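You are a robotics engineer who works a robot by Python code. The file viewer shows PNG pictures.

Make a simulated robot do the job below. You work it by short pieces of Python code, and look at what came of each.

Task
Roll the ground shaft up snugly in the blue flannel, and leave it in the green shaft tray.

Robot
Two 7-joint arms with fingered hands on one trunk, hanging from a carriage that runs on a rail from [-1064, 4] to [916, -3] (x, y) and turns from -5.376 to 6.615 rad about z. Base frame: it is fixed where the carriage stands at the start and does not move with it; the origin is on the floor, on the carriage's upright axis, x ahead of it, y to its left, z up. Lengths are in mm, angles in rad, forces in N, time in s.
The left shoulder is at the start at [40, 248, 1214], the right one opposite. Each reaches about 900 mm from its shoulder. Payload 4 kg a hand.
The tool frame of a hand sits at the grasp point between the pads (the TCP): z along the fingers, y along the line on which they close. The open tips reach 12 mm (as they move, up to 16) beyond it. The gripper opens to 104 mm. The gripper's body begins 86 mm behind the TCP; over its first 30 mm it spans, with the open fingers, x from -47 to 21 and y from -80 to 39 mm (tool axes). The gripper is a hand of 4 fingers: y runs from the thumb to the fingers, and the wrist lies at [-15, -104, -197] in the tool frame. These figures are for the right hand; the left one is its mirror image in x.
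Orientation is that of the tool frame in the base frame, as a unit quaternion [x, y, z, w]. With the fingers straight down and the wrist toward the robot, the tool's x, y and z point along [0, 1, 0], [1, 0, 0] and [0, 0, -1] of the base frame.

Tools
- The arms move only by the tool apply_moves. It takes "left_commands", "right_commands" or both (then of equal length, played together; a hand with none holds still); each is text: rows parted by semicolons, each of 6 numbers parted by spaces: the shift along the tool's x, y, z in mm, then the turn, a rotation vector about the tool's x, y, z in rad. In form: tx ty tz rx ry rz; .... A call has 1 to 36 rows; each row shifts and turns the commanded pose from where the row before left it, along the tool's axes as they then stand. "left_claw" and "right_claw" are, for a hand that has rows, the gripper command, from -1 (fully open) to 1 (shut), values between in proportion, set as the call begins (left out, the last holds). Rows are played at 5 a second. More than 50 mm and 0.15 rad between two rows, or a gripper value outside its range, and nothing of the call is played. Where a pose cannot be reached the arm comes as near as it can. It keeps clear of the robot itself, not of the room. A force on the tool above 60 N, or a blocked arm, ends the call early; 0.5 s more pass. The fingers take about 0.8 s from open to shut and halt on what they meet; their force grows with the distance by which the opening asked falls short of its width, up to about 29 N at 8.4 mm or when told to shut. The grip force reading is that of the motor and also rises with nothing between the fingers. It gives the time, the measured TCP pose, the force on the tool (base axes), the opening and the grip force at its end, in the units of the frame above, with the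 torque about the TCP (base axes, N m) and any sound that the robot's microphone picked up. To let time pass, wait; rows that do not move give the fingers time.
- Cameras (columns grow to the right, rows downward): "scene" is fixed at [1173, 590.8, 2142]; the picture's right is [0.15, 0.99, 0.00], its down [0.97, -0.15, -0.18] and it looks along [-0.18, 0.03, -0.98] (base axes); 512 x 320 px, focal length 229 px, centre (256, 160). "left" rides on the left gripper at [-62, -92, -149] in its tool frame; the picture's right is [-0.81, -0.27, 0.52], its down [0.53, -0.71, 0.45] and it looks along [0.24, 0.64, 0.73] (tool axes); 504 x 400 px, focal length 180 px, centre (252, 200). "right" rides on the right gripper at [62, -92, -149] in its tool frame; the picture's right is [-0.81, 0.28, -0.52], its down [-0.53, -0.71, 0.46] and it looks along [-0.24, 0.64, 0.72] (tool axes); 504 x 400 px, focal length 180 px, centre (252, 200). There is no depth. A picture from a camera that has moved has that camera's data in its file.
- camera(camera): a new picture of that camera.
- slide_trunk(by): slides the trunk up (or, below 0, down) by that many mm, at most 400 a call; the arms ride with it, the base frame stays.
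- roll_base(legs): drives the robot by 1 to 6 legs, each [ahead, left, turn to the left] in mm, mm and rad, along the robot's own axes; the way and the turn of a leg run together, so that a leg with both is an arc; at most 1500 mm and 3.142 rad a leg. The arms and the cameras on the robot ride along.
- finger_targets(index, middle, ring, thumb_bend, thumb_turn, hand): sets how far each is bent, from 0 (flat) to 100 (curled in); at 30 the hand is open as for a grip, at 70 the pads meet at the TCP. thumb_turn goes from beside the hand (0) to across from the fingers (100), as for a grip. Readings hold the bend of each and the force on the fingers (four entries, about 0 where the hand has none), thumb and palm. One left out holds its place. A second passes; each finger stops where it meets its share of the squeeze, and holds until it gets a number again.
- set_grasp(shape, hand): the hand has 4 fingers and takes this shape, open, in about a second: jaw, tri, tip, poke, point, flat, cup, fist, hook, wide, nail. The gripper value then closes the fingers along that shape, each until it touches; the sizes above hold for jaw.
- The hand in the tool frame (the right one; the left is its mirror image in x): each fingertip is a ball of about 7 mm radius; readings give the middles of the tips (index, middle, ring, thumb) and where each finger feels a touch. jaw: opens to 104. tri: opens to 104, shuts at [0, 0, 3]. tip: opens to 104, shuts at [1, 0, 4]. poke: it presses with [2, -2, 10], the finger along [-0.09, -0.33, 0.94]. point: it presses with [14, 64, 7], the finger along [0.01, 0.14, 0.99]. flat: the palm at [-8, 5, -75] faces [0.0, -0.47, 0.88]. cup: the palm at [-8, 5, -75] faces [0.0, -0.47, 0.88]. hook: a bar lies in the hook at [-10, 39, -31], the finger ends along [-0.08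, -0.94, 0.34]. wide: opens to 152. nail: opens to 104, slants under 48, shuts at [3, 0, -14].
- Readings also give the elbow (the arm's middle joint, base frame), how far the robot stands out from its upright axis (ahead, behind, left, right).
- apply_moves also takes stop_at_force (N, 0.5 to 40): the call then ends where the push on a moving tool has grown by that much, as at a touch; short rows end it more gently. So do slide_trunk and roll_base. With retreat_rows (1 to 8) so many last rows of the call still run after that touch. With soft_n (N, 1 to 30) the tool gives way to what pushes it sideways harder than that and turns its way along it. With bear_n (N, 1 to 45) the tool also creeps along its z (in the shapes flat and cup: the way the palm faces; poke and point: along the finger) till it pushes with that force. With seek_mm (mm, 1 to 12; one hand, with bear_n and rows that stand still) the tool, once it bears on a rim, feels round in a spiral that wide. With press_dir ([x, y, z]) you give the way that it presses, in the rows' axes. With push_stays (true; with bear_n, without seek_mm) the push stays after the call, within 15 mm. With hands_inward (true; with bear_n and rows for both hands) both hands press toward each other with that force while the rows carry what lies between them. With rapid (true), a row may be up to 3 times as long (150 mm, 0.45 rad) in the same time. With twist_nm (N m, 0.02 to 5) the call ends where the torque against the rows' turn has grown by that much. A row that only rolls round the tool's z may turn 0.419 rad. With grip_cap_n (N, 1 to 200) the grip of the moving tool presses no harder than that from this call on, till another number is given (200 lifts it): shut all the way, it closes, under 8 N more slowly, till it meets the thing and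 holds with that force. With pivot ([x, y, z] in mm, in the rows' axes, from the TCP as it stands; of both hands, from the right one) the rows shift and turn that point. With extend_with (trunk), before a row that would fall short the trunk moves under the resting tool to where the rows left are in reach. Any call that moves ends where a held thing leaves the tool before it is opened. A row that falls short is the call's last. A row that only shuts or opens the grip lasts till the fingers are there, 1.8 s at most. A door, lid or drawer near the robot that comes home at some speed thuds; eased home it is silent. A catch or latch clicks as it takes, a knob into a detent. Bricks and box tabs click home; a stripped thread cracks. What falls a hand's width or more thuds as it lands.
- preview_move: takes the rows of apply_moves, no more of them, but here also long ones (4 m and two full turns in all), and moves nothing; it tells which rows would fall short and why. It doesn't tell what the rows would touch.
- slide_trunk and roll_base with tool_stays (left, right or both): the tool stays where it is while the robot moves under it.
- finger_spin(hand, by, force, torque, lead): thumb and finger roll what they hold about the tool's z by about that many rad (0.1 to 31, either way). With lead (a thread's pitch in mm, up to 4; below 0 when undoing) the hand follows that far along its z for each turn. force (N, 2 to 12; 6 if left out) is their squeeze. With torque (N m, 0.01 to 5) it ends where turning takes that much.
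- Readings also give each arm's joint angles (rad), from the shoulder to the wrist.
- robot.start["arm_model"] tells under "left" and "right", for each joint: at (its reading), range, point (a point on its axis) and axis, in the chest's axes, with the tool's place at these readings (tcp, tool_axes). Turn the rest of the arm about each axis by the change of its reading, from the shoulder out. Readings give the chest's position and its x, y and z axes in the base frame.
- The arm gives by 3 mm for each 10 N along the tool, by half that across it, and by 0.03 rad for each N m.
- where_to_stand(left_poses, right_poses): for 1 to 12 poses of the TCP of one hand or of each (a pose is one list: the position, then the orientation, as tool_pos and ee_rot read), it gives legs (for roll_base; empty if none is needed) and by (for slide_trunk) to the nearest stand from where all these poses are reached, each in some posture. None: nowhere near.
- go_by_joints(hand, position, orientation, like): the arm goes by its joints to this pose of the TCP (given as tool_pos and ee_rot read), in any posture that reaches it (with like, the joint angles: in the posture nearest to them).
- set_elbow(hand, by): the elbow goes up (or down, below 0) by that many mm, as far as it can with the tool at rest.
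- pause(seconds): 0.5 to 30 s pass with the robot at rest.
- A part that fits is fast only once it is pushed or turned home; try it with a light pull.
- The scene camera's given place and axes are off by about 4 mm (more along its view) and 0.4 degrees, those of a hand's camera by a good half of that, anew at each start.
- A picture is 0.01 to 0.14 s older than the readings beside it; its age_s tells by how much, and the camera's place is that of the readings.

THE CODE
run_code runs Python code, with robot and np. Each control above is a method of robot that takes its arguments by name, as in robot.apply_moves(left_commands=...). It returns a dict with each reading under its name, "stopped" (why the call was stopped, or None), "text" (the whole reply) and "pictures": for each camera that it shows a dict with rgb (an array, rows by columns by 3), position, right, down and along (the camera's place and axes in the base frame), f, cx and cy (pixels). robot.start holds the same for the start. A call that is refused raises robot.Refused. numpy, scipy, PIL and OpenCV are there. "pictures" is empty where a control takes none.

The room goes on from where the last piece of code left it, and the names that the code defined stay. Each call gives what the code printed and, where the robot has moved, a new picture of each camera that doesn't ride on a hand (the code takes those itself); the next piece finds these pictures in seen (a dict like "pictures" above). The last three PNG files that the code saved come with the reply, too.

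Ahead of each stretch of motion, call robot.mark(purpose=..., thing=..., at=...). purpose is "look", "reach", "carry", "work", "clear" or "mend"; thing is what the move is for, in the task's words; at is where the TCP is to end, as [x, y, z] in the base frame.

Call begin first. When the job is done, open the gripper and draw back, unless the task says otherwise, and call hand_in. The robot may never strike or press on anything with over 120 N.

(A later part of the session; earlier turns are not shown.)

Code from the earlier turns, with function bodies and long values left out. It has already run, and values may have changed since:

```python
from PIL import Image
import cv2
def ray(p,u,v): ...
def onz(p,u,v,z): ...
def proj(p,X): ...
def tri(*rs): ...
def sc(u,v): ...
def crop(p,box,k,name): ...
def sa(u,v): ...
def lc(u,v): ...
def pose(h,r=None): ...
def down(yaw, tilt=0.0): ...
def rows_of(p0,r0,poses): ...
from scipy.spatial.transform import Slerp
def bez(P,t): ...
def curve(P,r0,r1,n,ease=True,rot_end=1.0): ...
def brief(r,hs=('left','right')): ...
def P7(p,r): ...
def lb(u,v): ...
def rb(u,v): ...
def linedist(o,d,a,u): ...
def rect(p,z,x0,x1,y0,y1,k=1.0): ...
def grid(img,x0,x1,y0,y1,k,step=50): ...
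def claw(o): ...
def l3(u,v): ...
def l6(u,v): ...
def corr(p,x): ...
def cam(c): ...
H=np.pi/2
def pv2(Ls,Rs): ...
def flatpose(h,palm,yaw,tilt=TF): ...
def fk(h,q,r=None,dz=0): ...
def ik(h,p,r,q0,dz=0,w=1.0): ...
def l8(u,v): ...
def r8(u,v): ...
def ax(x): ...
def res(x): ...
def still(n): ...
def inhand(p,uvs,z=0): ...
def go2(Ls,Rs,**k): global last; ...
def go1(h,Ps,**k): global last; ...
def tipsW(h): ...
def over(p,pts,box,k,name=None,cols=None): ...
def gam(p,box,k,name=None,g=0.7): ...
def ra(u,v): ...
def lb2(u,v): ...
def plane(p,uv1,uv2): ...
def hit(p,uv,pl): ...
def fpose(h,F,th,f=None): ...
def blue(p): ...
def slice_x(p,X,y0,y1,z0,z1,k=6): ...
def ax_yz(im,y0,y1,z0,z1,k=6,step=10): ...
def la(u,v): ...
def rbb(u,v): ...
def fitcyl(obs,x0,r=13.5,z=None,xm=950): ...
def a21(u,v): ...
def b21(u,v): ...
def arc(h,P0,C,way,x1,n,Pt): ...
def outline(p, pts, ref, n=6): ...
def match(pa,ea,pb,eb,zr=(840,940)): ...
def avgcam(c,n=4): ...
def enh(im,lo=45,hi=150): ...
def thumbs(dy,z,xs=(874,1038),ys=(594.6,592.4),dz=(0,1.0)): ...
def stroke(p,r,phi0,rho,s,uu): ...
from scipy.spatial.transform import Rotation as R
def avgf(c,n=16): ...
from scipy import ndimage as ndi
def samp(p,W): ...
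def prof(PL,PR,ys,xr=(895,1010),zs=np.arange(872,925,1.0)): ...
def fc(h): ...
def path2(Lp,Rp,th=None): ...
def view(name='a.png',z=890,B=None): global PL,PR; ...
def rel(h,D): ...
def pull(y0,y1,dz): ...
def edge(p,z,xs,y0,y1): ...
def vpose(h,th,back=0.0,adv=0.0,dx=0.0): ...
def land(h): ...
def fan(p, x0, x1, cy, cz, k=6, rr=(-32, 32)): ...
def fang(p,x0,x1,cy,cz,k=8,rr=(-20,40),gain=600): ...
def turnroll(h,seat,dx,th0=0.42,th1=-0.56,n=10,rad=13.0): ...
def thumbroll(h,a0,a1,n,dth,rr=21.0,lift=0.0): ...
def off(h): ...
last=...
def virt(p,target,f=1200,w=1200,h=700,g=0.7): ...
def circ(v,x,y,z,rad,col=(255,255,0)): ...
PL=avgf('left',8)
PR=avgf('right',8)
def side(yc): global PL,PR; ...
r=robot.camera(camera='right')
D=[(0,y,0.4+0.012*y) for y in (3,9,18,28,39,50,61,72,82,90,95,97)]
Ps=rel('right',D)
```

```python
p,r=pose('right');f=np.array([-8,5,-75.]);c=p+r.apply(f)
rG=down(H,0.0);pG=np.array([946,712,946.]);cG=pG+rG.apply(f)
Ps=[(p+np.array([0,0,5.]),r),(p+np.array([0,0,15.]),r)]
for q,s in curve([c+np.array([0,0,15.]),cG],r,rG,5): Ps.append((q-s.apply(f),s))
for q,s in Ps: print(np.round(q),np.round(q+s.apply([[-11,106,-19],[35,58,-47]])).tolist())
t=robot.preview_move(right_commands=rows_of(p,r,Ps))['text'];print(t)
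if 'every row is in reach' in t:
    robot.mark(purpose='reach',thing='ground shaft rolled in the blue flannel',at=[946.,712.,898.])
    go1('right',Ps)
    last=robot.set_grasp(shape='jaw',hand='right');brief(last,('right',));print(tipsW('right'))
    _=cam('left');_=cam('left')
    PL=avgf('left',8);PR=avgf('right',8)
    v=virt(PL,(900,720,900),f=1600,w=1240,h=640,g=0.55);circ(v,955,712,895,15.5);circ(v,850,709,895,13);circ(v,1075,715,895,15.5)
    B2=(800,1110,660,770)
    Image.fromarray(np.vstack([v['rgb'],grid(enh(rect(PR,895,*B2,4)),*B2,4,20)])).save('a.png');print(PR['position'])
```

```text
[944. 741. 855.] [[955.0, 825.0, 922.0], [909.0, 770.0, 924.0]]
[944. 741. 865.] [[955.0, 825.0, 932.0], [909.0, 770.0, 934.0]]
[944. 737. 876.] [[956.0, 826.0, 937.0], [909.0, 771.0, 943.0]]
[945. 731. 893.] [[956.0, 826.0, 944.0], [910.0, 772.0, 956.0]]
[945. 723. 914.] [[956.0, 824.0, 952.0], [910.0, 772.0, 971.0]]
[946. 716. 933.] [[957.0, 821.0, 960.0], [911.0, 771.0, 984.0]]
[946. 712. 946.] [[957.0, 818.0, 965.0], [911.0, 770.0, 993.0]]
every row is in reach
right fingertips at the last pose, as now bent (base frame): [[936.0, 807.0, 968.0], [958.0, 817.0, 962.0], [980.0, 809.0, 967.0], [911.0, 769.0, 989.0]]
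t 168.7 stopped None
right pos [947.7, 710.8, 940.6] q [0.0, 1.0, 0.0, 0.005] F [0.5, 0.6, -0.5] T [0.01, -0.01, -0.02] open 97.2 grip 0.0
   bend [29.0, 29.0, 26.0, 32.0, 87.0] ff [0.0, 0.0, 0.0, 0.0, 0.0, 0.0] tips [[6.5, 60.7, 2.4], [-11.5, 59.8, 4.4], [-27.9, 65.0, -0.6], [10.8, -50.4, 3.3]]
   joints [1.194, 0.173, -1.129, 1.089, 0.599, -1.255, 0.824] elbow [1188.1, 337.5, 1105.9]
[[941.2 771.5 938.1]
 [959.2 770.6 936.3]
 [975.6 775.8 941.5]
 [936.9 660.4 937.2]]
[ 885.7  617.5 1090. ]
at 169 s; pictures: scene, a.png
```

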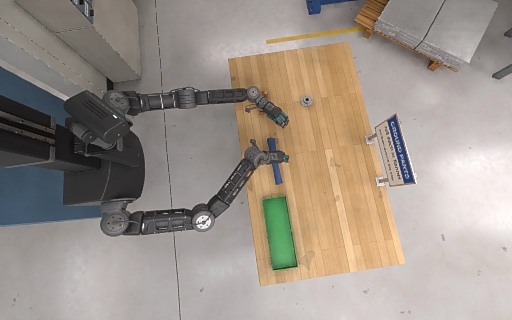

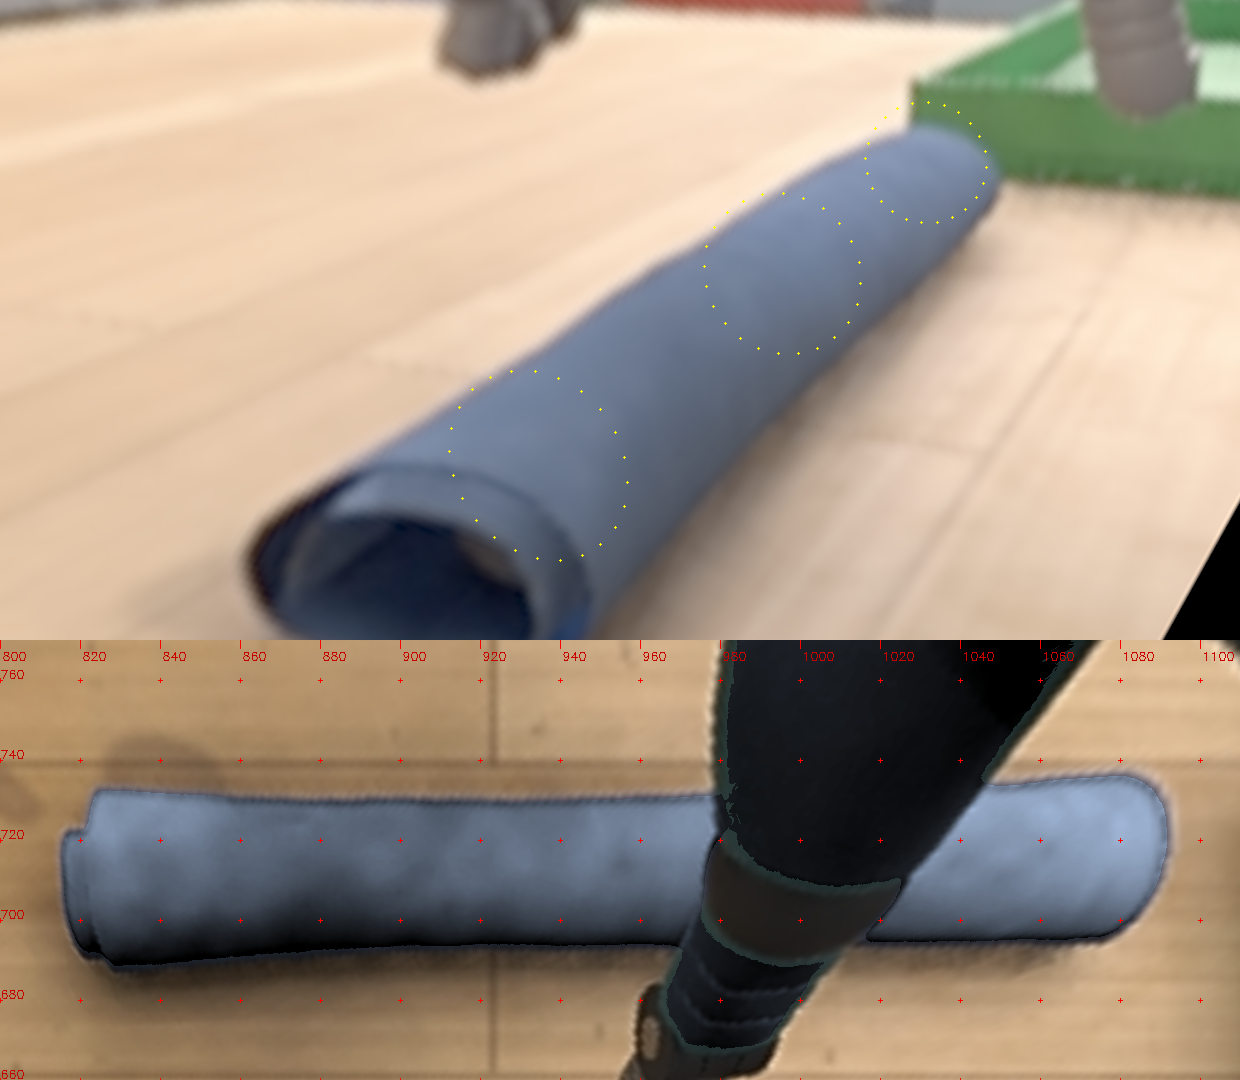

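```python
p,r=pose('right');rG=down(H+0.015,0.0);pG=np.array([945,711.8,897.5])
Ps=curve([p,pG],r,rG,5)
robot.mark(purpose='reach',thing='ground shaft rolled in the blue flannel',at=[float(v) for v in pG])
go1('right',Ps,right_claw=claw(48));brief(last,('right',));print(tipsW('right'))
p,r=pose('right');e=pG-p;print('err',e)
if last['stopped'] is None and np.abs(e).max()<6:
    go1('right',[(p+e*0.8,r),(p+e*0.8,r),(p+e*0.8,r),(p+e*0.8,r)],right_claw=1,grip_cap_n=17);brief(last,('right',));print(tipsW('right'));print([l for l in last['text'].split('\n') if 'touch' in l])
PL=avgf('left',6);PR=avgf('right',6)
v=virt(PL,(900,720,900),f=1600,w=1240,h=700,g=0.55)
Image.fromarray(np.vstack([v['rgb'],grid(enh(rect(PR,895,*B2,4)),*B2,4,20)])).save('a.png')
```

```text
t 171.5 stopped None
right pos [945.8, 711.3, 900.0] q [-0.008, 1.0, -0.001, -0.001] F [0.4, 0.7, -1.1] T [0.0, 0.0, 0.03] open 47.5 grip 0.0
   bend [52.0, 51.0, 52.0, 52.0, 100.0] ff [0.1, 0.1, 0.0, 0.0, 0.1, 0.1] tips [[5.9, 30.6, 3.9], [-10.4, 31.8, 3.6], [-27.2, 30.8, -0.2], [0.5, -31.8, 3.2]]
   joints [1.141, 0.154, -1.14, 1.033, 0.571, -1.169, 0.815] elbow [1181.6, 335.5, 1089.0]
[[939.4 741.8 896.1]
 [955.7 743.3 896.3]
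 [972.5 742.5 900.1]
 [945.8 679.5 896.9]]
err [-0.8  0.5 -2.5]
t 172.8 stopped None
right pos [943.3, 713.0, 898.2] q [-0.009, 1.0, 0.0, -0.001] F [-0.1, 2.4, 0.5] T [0.02, 0.01, 0.05] open 19.5 grip 0.1
   bend [61.0, 61.0, 62.0, 60.0, 100.0] ff [0.0, 0.1, 0.0, 0.0, 0.0, 0.0] tips [[5.6, 18.0, 5.7], [-11.0, 17.3, 5.3], [-26.5, 17.6, 1.0], [0.2, -24.9, 4.1]]
   joints [1.14, 0.148, -1.14, 1.025, 0.569, -1.162, 0.813] elbow [1180.3, 330.2, 1090.3]
[[937.4 730.9 892.5]
 [954.  730.5 892.9]
 [969.5 731.1 897.1]
 [943.5 688.1 894.1]]
[]
at 174 s; pictures: scene, a.png
```

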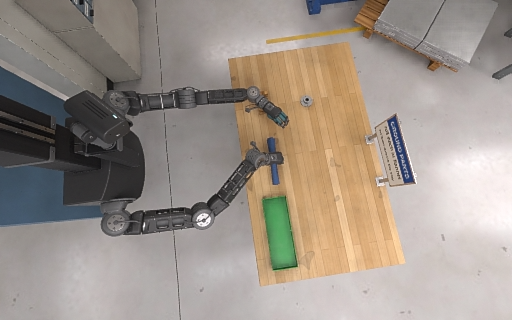

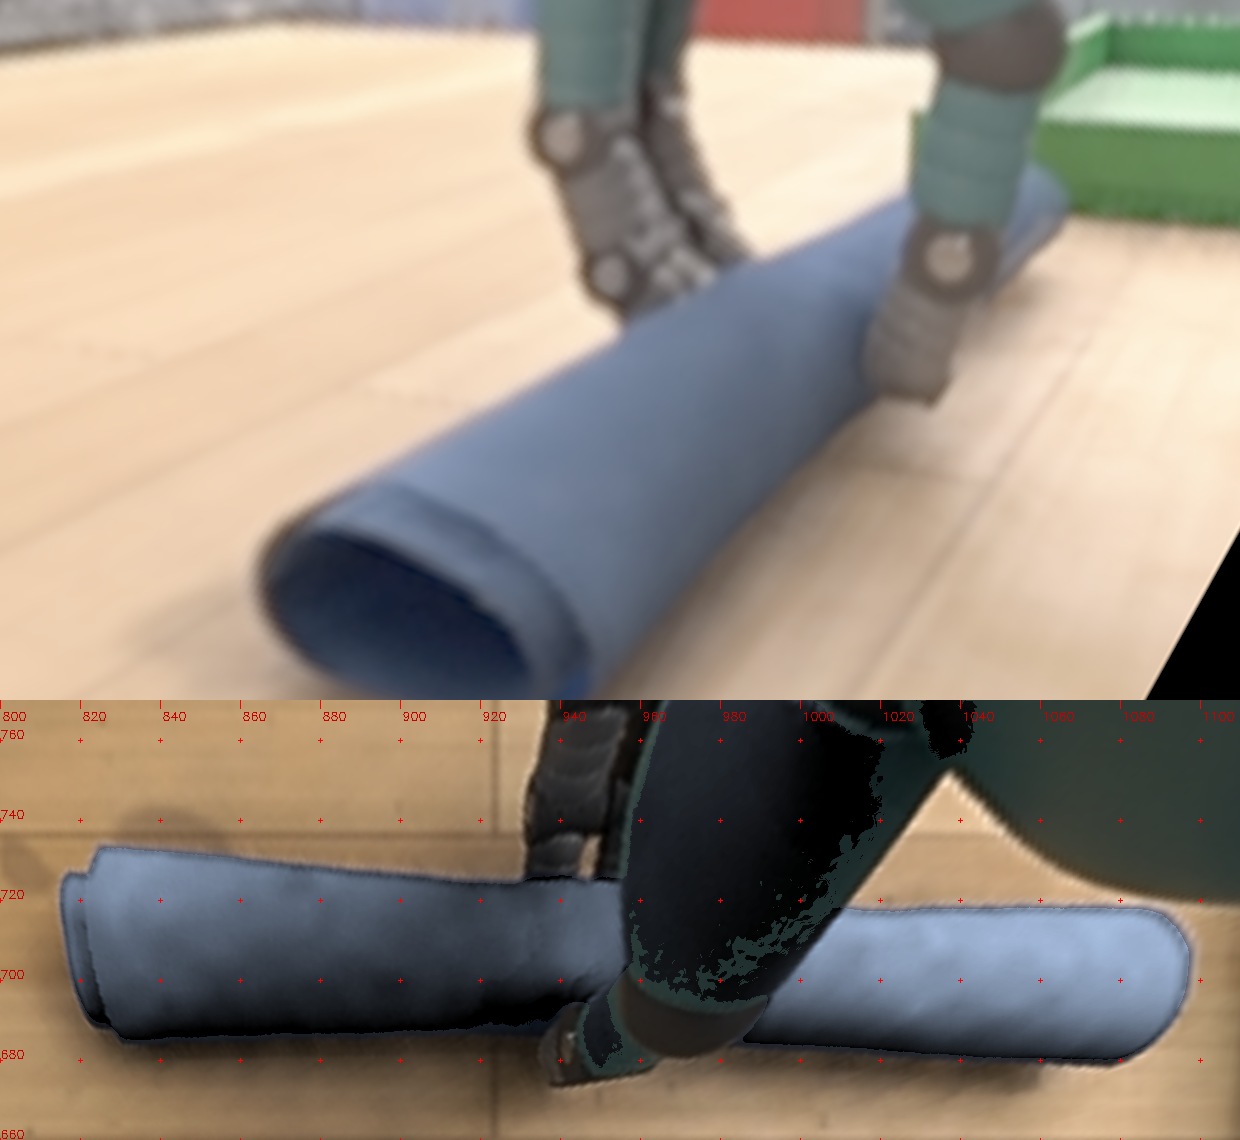

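```python
last=robot.pause(seconds=0.5);brief(last,('right',));print(tipsW('right'));print([l for l in last['text'].split('\n') if 'touch' in l],last['right_mean force'])
```

```text
t 174.6 stopped None
right pos [943.7, 712.5, 897.9] q [-0.008, 1.0, -0.001, -0.001] F [0.3, 0.1, 1.1] T [0.01, 0.01, -0.01] open 18.5 grip 17.1
   bend [63.0, 64.0, 66.0, 56.0, 100.0] ff [0.2, 0.1, 0.0, 0.0, 0.6, 0.0] tips [[6.5, 14.4, 5.3], [-11.0, 14.1, 4.0], [-28.6, 11.5, -0.1], [0.9, -26.8, 2.8]]
   joints [1.14, 0.148, -1.14, 1.026, 0.569, -1.164, 0.815] elbow [1180.3, 330.2, 1090.3]
[[937.  726.8 892.6]
 [954.5 726.8 893.8]
 [972.1 724.5 897.9]
 [943.2 685.7 895.2]]
['right_touch: [-, -, -, [1.3, -19.7, 3.3]]'] [0.07, 0.14, 1.2]
at 175 s; pictures: scene
```

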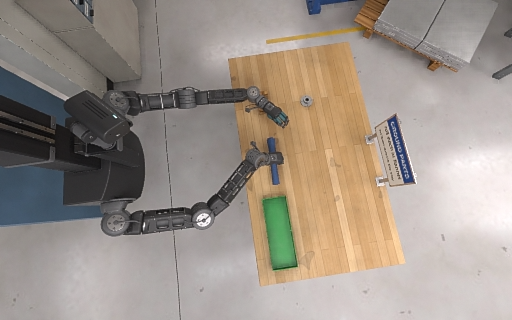

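```python
Ps=rel('right',[(0,0,2),(0,0,5),(0,0,10),(0,0,16),(0,0,22),(0,0,26)])
robot.mark(purpose='carry',thing='ground shaft rolled in the blue flannel',at=[1320.,680.,901.])
go1('right',Ps);brief(last,('right',));print(tipsW('right'));print([l for l in last['text'].split('\n') if 'touch' in l])
PL=avgf('left',3);PR=avgf('right',3)
v=virt(PL,(900,715,910),f=1500,w=1240,h=700,g=0.55)
w=virt(PR,(950,706,915),f=800,w=1240,h=420,g=0.6)
Image.fromarray(np.vstack([v['rgb'],w['rgb']])).save('a.png')
```

```text
t 176.3 stopped None
right pos [944.4, 710.7, 923.5] q [-0.008, 1.0, -0.001, -0.001] F [-0.5, -0.1, -4.2] T [0.0, -0.04, 0.01] open 4.9 grip 16.6
   bend [71.0, 72.0, 70.0, 66.0, 100.0] ff [0.0, 0.0, 0.0, 0.1, 0.0, 0.0] tips [[6.0, 5.0, 2.3], [-11.5, 2.1, 1.5], [-27.3, 8.7, -1.3], [0.7, -8.1, 0.6]]
   joints [1.164, 0.155, -1.121, 1.058, 0.583, -1.211, 0.806] elbow [1183.8, 336.2, 1097.1]
[[938.3 715.6 921.2]
 [955.9 713.  922. ]
 [971.6 719.8 924.7]
 [943.8 702.6 922.9]]
[]
at 177 s; pictures: scene, a.png
```

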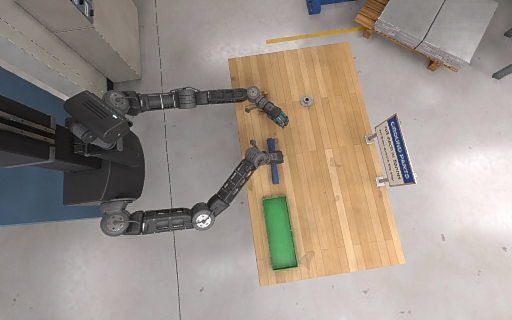

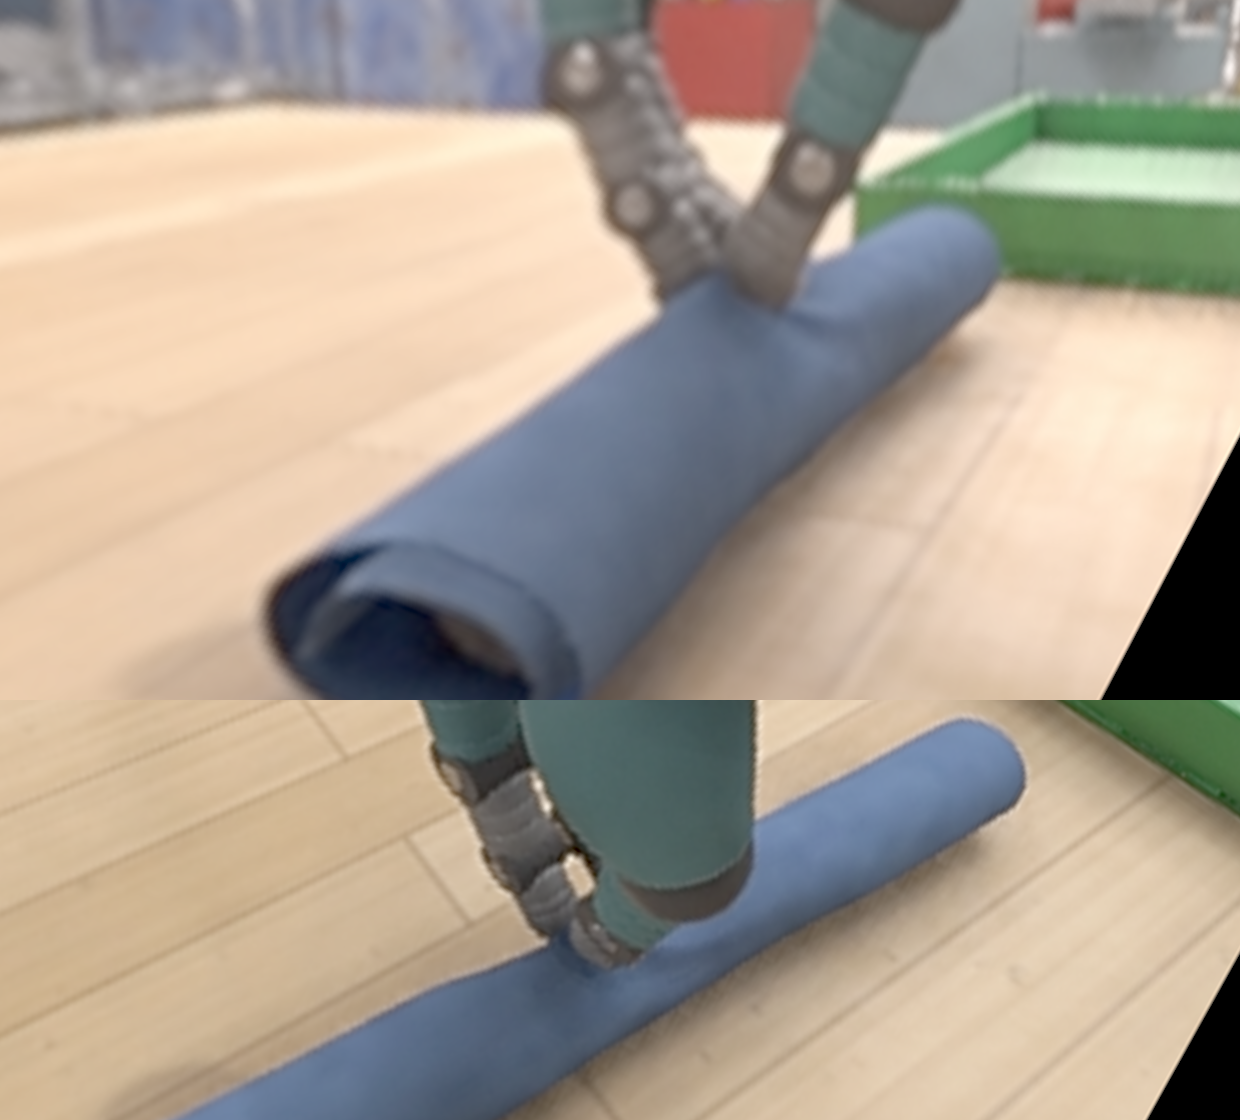

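```python
def P7(p,r): return [float(v) for v in p]+[float(v) for v in r.as_quat()]
for th in (0.0,0.15):
  for cx,cy in ((1325,675),(1295,665),(1290,655)):
    for hs in (80,):
        Lp=[P7(*fpose('left',(cx-hs,cy,z),th,[0,0,0])) for z in (897,960)];Rp=[P7(*fpose('right',(cx+hs,cy,z),th,[0,0,0])) for z in (897,960)]
        try: t=robot.where_to_stand(left_poses=Lp,right_poses=Rp)['text']
        except Exception as e: t=str(e)
        print(th,cx,cy,t[:300].replace('\n',' | '))
print(robot.start['arm_model']['left'])
```

```text
0.0 1325 675 legs: None | by: None
0.0 1295 665 legs: None | by: None
0.0 1290 655 legs: None | by: None
0.15 1325 675 legs: None | by: None
0.15 1295 665 legs: None | by: None
0.15 1290 655 legs: None | by: None
{'at': [1.16518, 2.30959, -0.87965, 2.50455, 1.82247, -0.95661, 0.35814], 'range': [[-1.15192, 2.96706], [-0.40143, 2.56563], [-2.56563, 2.56563], [0.03491, 2.51327], [-2.86234, 2.86234], [-2.00713, 2.00713], [-3.00197, 3.00197]], 'point': [[40.0, 176.5, 0.0], [40.0, 248.3, 0.0], [-20.2, 320.2, 25.9], [-136.9, 504.1, 97.3], [-21.3, 498.3, 111.2], [207.8, 430.0, 111.5], [240.9, 430.1, 67.6]], 'axis': [[0.0, -1.0, 0.0], [0.3945, 0.0, 0.9189], [0.6188, -0.7393, -0.2657], [0.1291, 0.4293, -0.8939], [-0.9583, 0.2857, -0.0012], [-0.279, -0.9367, -0.2116], [-0.6026, -0.0008, 0.7981]], 'slides': [False, False, False, False, False, False, False], 'tcp': [312.4, 415.2, -85.6], 'tool_axes': [[-0.0008, 1.0, 0.0004], [1.0, 0.0008, 0.0009], [0.0009, 0.0004, -1.0]]}
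at 177 s; pictures: scene
```

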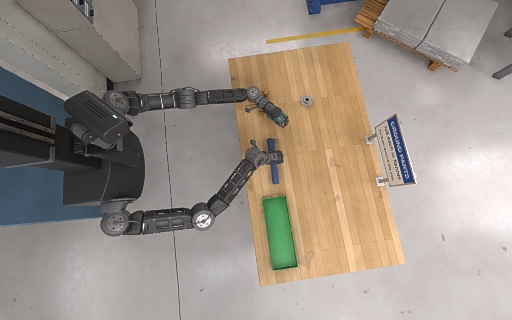

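```python
robot.mark(purpose='mend',thing='ground shaft rolled in the blue flannel',at=[946.,708.,893.])
go1('right',rel('right',[(0,-1,-2.5),(0,-2,-5.5)]));print(last['right_wrist_force'],last['stopped'])
go1('right',rel('right',[(0,0,-0.5),(0,0,-1)]),right_claw=claw(36));brief(last,('right',));print(tipsW('right'))
_=cam('left');_=cam('left')
PL=avgf('left',8);PR=avgf('right',8)
v=virt(PL,(890,715,900),f=1600,w=1240,h=700,g=0.55)
Image.fromarray(np.vstack([v['rgb'],grid(enh(rect(PR,895,*B2,4)),*B2,4,20)])).save('a.png');print(PR['position'])
```

```text
[0.2, -0.6, 3.8] None
t 179.1 stopped None
right pos [944.2, 709.6, 918.9] q [-0.008, 1.0, -0.001, -0.001] F [-0.1, -0.2, -0.2] T [0.02, -0.01, 0.03] open 35.5 grip 0.1
   bend [56.0, 56.0, 56.0, 56.0, 100.0] ff [0.1, 0.0, 0.0, 0.0, 0.0, 0.0] tips [[6.3, 25.1, 4.1], [-11.8, 25.2, 4.4], [-27.0, 26.3, -0.2], [0.7, -25.5, 2.9]]
   joints [1.155, 0.159, -1.122, 1.065, 0.576, -1.208, 0.812] elbow [1183.8, 336.3, 1096.3]
[[937.5 734.6 914.8]
 [955.6 735.  914.4]
 [970.8 736.3 919. ]
 [943.9 684.1 916.1]]
[ 885.2  615.4 1066.4]
at 179 s; pictures: scene, a.png
```

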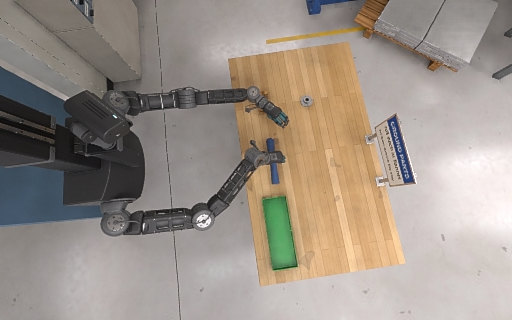

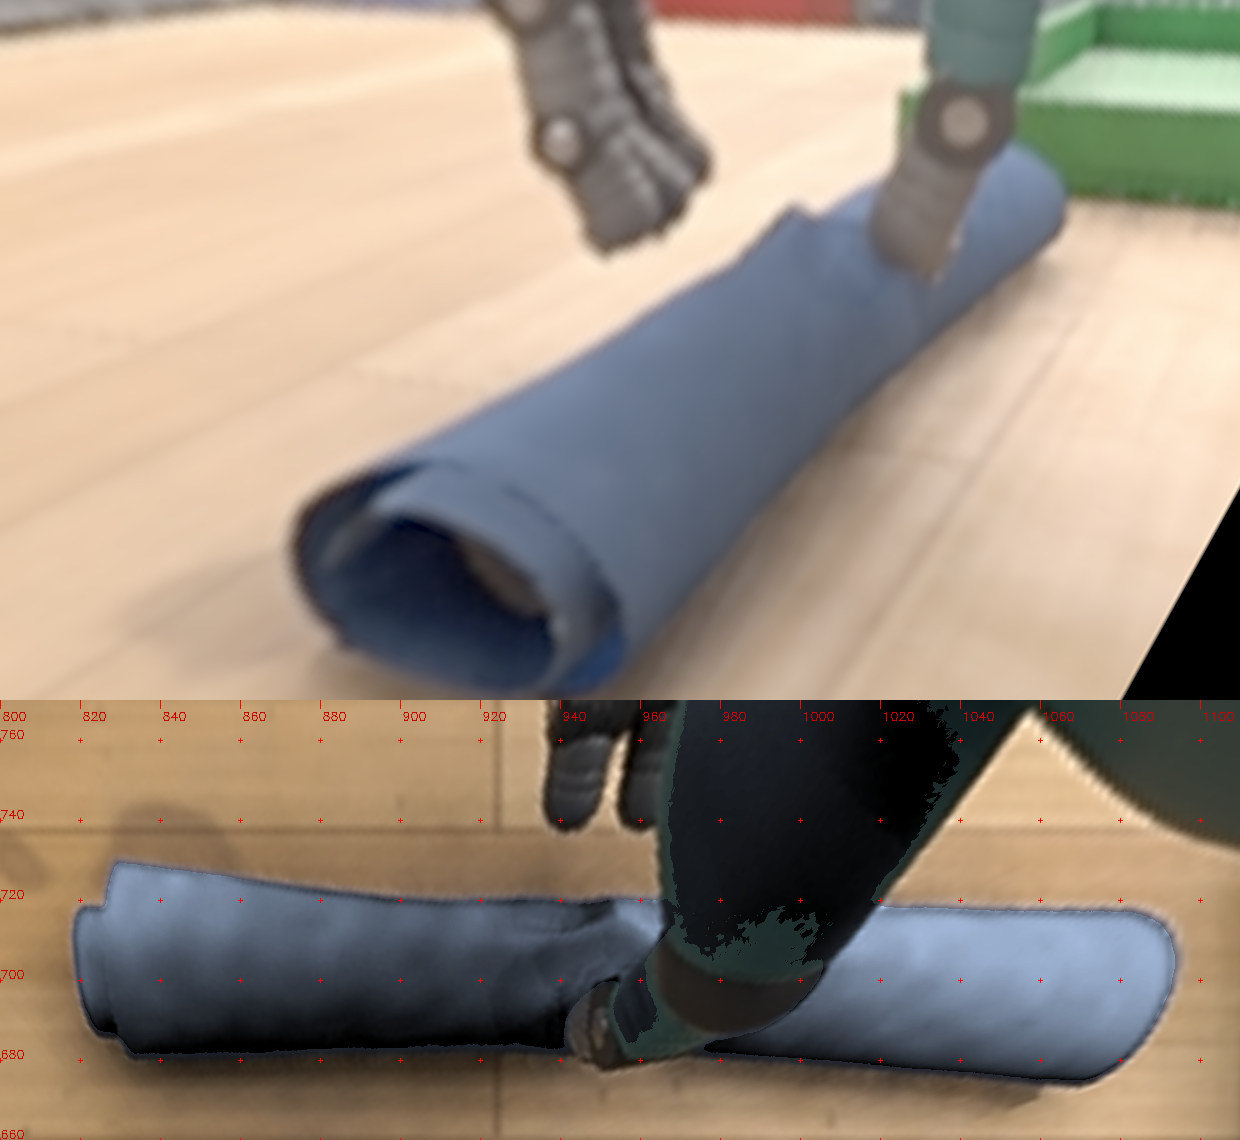

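```python
PL=avgf('left',16);PR=avgf('right',8)
# both cameras on the bench plane, for the plank seams
B3=(790,960,640,770)
a=np.hstack([grid(rect(p,879.3,*B3,3.5),*B3,3.5,20) for p in (PL,PR)])
Image.fromarray(a).save('c.png')
o=[]
for x in (842,847,852):
    v=virt(PL,(835,708,893),f=2600,w=430,h=520,g=0.45);circ(v,x,702,894,12.7);o.append(v['rgb'])
Image.fromarray(np.hstack(o)).save('a.png')
```

```text
at 179 s; pictures: c.png, a.png
```

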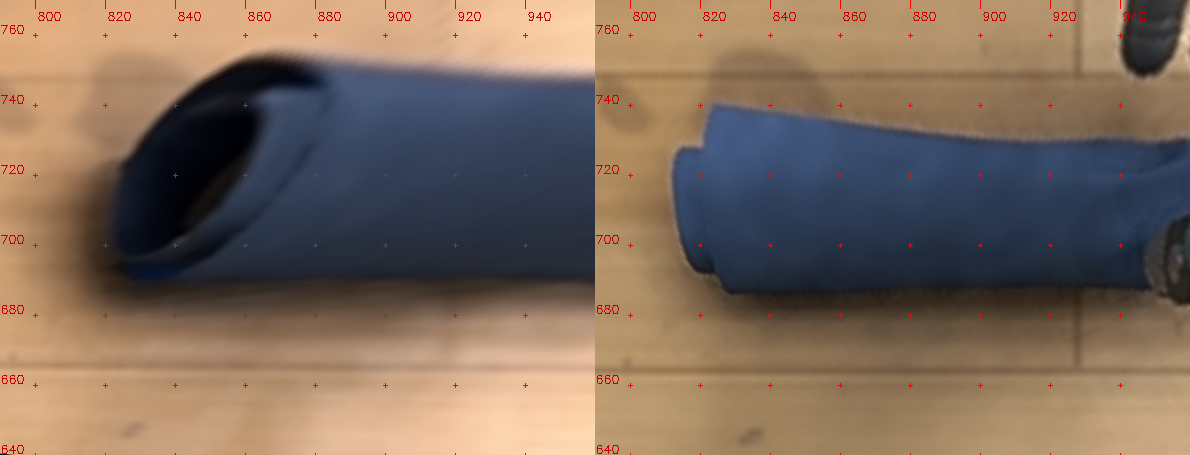

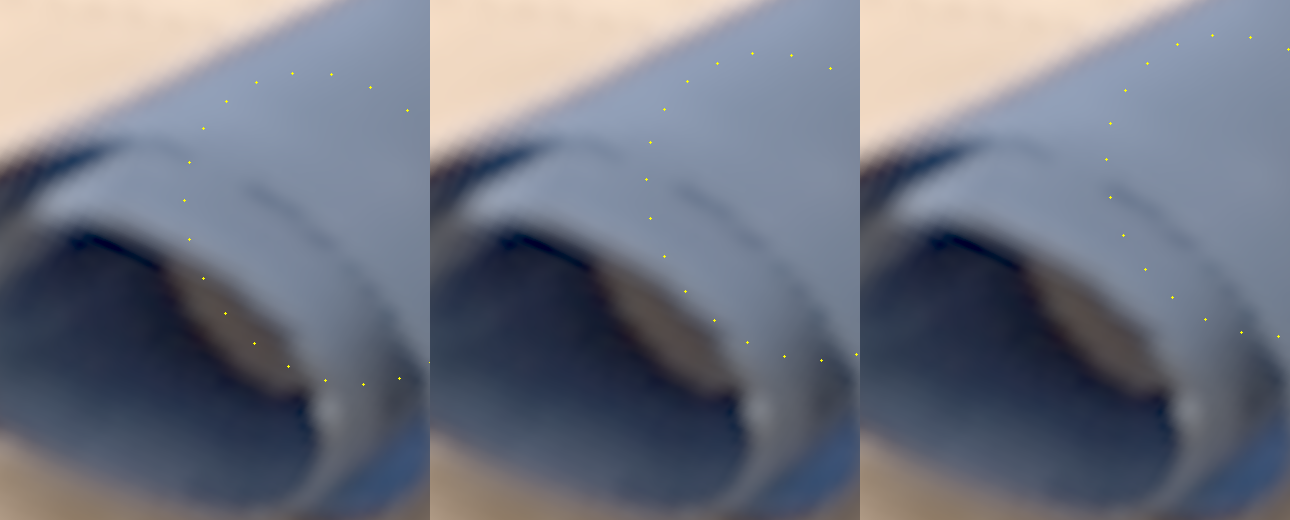

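```python
PL=avgf('left',24);PR=avgf('right',16)
v=virt(PL,(835,708,893),f=2600,w=430,h=520,g=1.0)
im=cv2.GaussianBlur(v['rgb'].astype(np.float32),(0,0),2);hue=im[...,0]
pts=[]
for t in np.linspace(0.05,0.92,14):
    c=np.array([165,272.])*(1-t)+np.array([300,398.])*t;n=np.array([-0.68,0.73]);s=np.arange(-20,60,.5)
    g=ndi.map_coordinates(hue,[c[1]+s*n[1],c[0]+s*n[0]],order=1);d=-np.gradient(ndi.gaussian_filter1d(g,8));i=d[30:].argmax()+30;pts.append(c+s[i]*n)
pts=np.array(pts)
for x in range(834,853,3):
    best=None
    for y in np.arange(694,720,.25):
        q=np.array([onx for onx in [v['position']+ (lambda D:D*(x-v['position'][0])/D[0])(v['along']+(u-v['cx'])/v['f']*v['right']+(w-v['cy'])/v['f']*v['down']) for u,w in pts]])
        e=np.hypot(q[:,1]-y,q[:,2]-893.7)-12.6;s=np.sqrt((e**2).mean())
        if best is None or s<best[0]: best=(s,y)
    print(x,np.round(best,2))
z=virt(PL,(835,708,893),f=2600,w=430,h=520,g=0.45)['rgb']
for u,w in pts: cv2.circle(z,(int(u),int(w)),2,(255,255,0),-1)
Image.fromarray(z).save('c.png')
xs=np.arange(800,1120,.25);yy=np.arange(760,650,-.25);X,Y=np.meshgrid(xs,yy)
a=samp(PR,np.stack([X,Y,np.full_like(X,879.3)],-1));m=np.median(a[-60:]);g=np.clip(200+(a-m)*450,0,255).astype(np.uint8)
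Image.fromarray(grid(np.dstack([g]*3),800,1120,650,760,4,20)).save('a.png')
```

```text
834 [  1.2 696.8]
837 [  0.7 699.8]
840 [  0.2 703. ]
843 [  1.1 706.5]
846 [  2.1 710. ]
849 [  3.4 713. ]
852 [  4.8 715.2]
at 179 s; pictures: c.png, a.png
```

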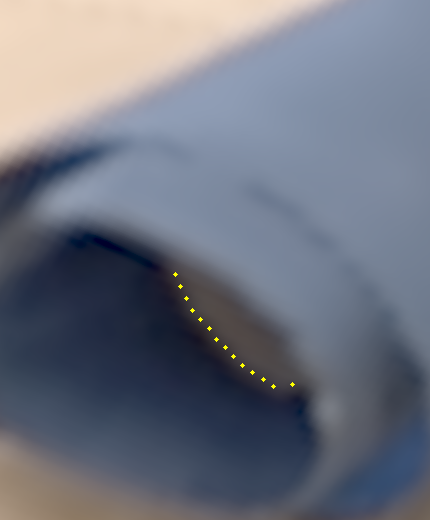

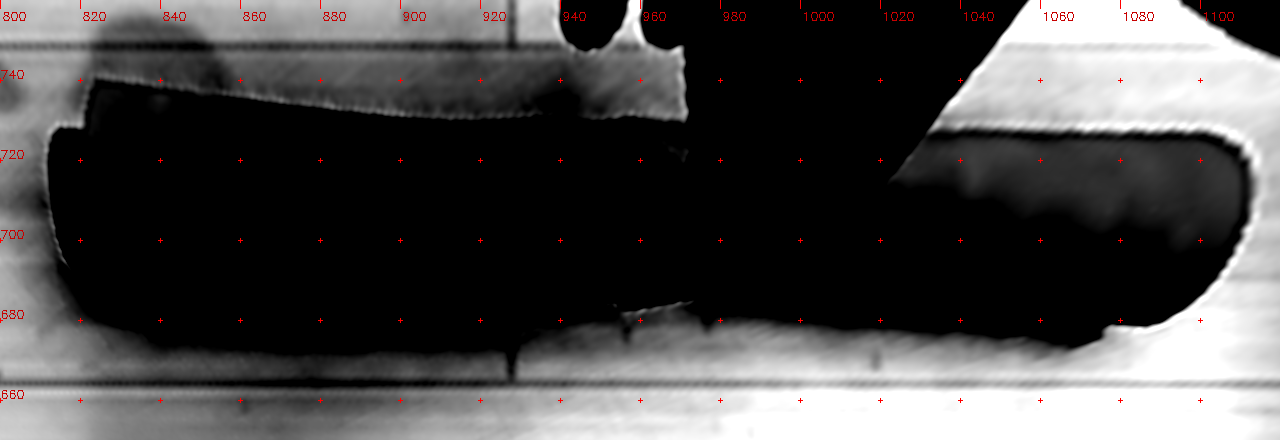

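```python
p,r=pose('right');rG=down(H,0.04);pG=np.array([950.5,704.0,892.7])
sl=Slerp([0,1],R.concatenate([r,rG]))
Ps=[(np.array([948,706,916.]),sl(0.5)),(np.array([950.3,704.2,910.]),rG),(np.array([950.5,704,903.]),rG),(np.array([950.5,704,897.]),rG),(pG+np.array([0,0,1.2]),rG),(pG,rG)]
robot.mark(purpose='mend',thing='ground shaft rolled in the blue flannel',at=[float(v) for v in pG])
go1('right',Ps);brief(last,('right',));print(tipsW('right'))
p,r=pose('right');e=pG-p;print('err',e)
PL=avgf('left',4);PR=avgf('right',4)
v=virt(PL,(900,715,900),f=1600,w=1240,h=700,g=0.55)
Image.fromarray(np.vstack([v['rgb'],grid(enh(rect(PR,895,*B2,4)),*B2,4,20)])).save('a.png')
```

```text
t 180.5 stopped None
right pos [949.3, 703.6, 893.2] q [0.0, 1.0, 0.02, 0.0] F [-0.4, -1.1, 4.5] T [-0.14, 0.01, 0.0] open 35.4 grip 0.0
   bend [56.0, 56.0, 56.0, 56.0, 100.0] ff [0.0, 0.1, 0.1, 0.0, 4.1, 0.0] tips [[6.3, 25.1, 4.1], [-11.8, 25.2, 4.4], [-27.0, 26.3, -0.2], [0.7, -25.5, 2.9]]
   joints [1.114, 0.201, -1.169, 1.124, 0.522, -1.164, 0.895] elbow [1200.1, 328.3, 1082.0]
[[943.  728.8 890.1]
 [961.1 729.  889.8]
 [976.3 729.9 894.5]
 [948.6 678.2 889.3]]
err [ 1.2  0.4 -0.5]
at 181 s; pictures: scene, a.png
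```

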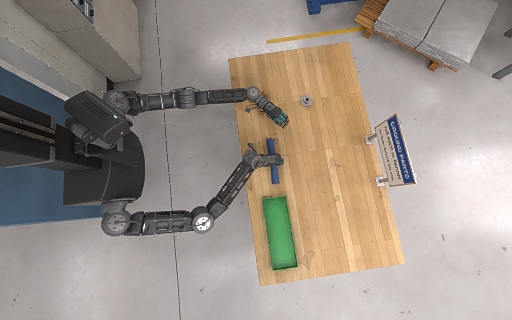

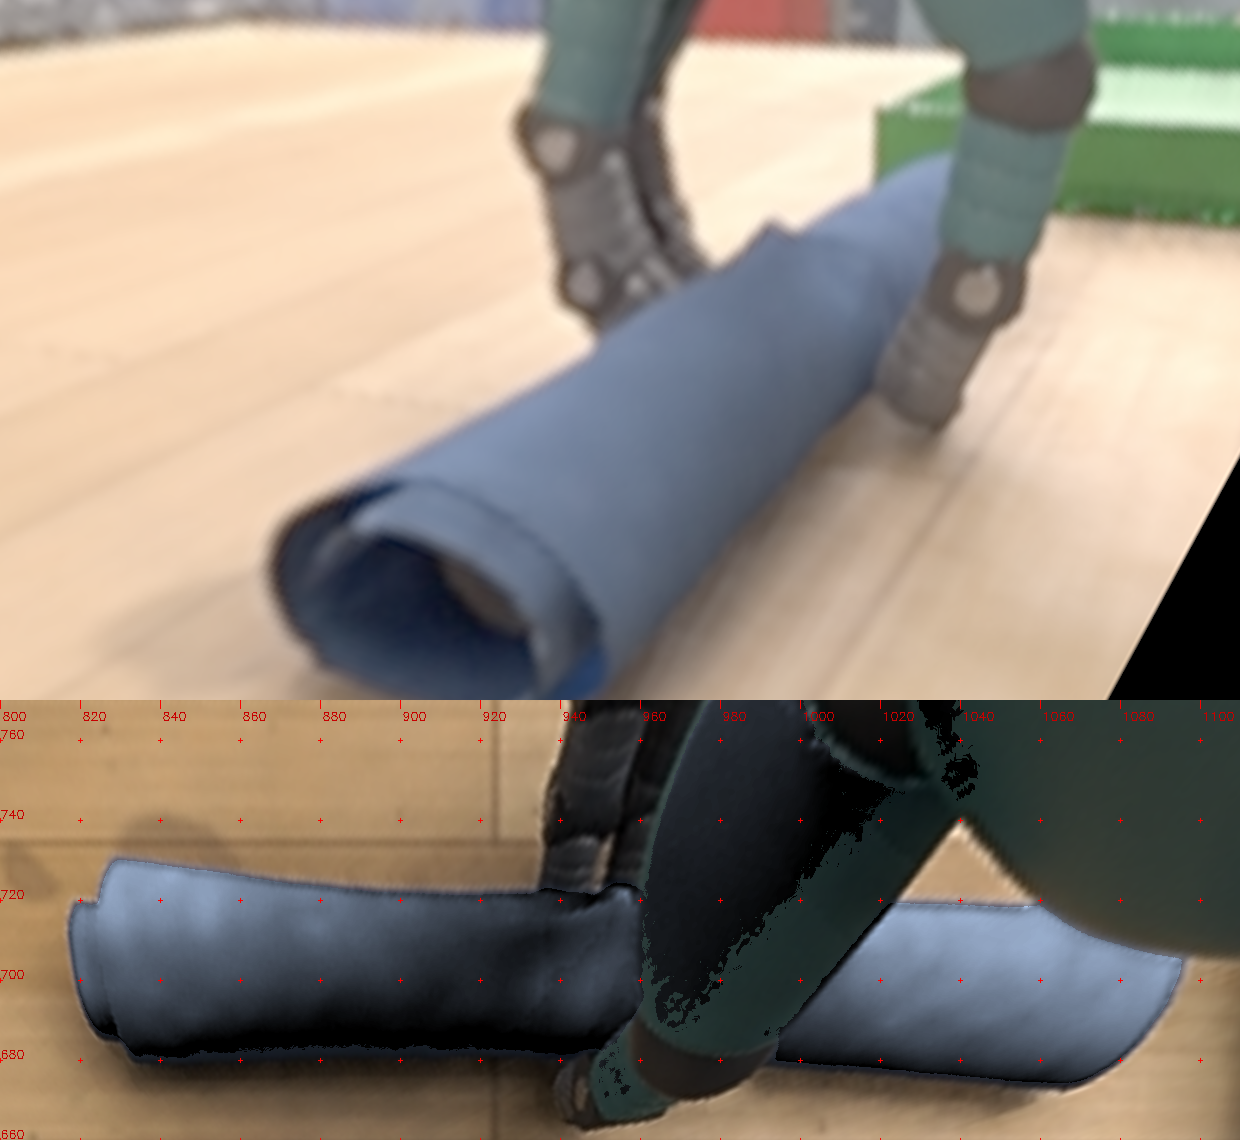

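```python
p,r=pose('right');f=np.array([0.7,-25.5,2.9]);c=p+r.apply(f);r2=r*R.from_rotvec([0.035,0,0]);p2=c+np.array([1.0,0,0.7])-r2.apply(f)
go1('right',[(p2,r2)]*8,right_claw=1,grip_cap_n=26);brief(last,('right',));print(tipsW('right'));print([l for l in last['text'].split('\n') if 'touch' in l])
if last['right_grip_force']<15:
    last=robot.pause(seconds=0.5);brief(last,('right',));print(tipsW('right'));print([l for l in last['text'].split('\n') if 'touch' in l])
PL=avgf('left',2);PR=avgf('right',2)
v=virt(PL,(900,715,900),f=1600,w=1240,h=700,g=0.55)
Image.fromarray(np.vstack([v['rgb'],grid(enh(rect(PR,895,*B2,4)),*B2,4,20)])).save('a.png')
```

```text
t 182.6 stopped None
right pos [951.0, 704.9, 891.6] q [-0.001, 1.0, 0.006, -0.001] F [1.1, -2.3, 0.1] T [0.19, 0.03, -0.03] open 12.5 grip 26.1
   bend [68.0, 70.0, 70.0, 55.0, 99.0] ff [9.6, 0.1, 0.3, 0.0, 2.8, 0.0] tips [[7.2, 8.2, 5.6], [-10.5, 7.3, 3.6], [-28.1, 5.5, 1.7], [2.6, -26.2, 3.0]]
   joints [1.122, 0.19, -1.159, 1.094, 0.553, -1.173, 0.866] elbow [1195.0, 330.7, 1083.3]
[[943.8 713.2 886.1]
 [961.5 712.3 888.1]
 [979.1 710.5 889.9]
 [948.4 678.7 888.3]]
['right_touch: [[7.3, 9.1, 11.3], -, -, [2.1, -21.2, -3.5]]']
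at 185 s; pictures: scene, a.png
```

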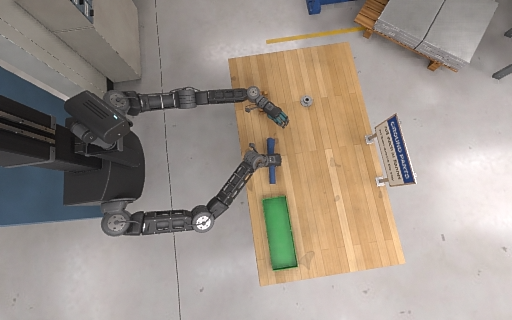

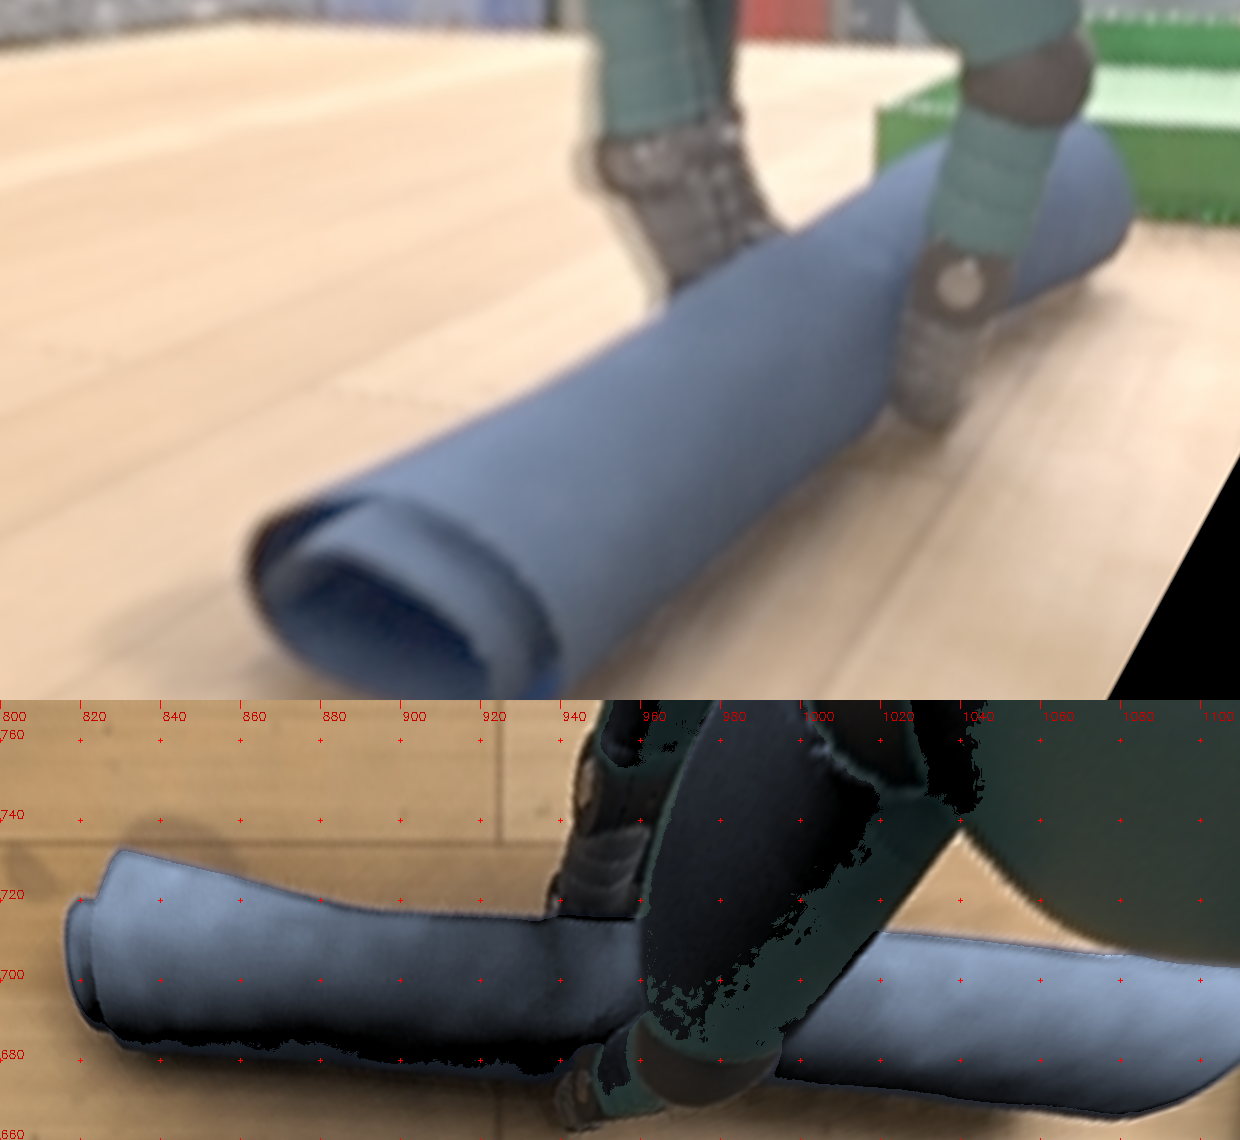

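```python
last=robot.pause(seconds=0.5);brief(last,('right',));print(tipsW('right'));print([l for l in last['text'].split('\n') if 'touch' in l],last['right_mean force'])
PL=avgf('left',3);PR=avgf('right',3)
v=virt(PL,(900,715,900),f=1600,w=1240,h=700,g=0.55)
Image.fromarray(np.vstack([v['rgb'],fan(PR,810,1120,697,900,4,(-40,50))])).save('a.png')
```

```text
t 188.3 stopped None
right pos [950.8, 704.8, 891.7] q [-0.001, 1.0, 0.006, -0.001] F [0.6, 0.4, 2.4] T [0.15, 0.05, -0.05] open 5.1 grip 25.5
   bend [67.0, 71.0, 71.0, 55.0, 99.0] ff [8.8, 1.8, 0.4, 0.1, 3.7, 0.1] tips [[6.8, 5.7, 5.1], [-8.1, 3.1, 4.2], [-28.0, 3.5, 0.4], [1.7, -28.0, 2.7]]
   joints [1.122, 0.19, -1.159, 1.094, 0.553, -1.173, 0.866] elbow [1195.0, 330.7, 1083.3]
[[944.  710.5 886.7]
 [958.9 708.  887.5]
 [978.8 708.4 891.3]
 [949.2 676.8 888.7]]
['right_touch: [[8.3, 6.7, 6.6], [-7.0, -1.0, 1.3], [-26.9, -1.2, -3.3], [0.9, -24.3, -4.2]]'] [0.55, 1.12, 2.6]
at 191 s; pictures: scene, a.png
```

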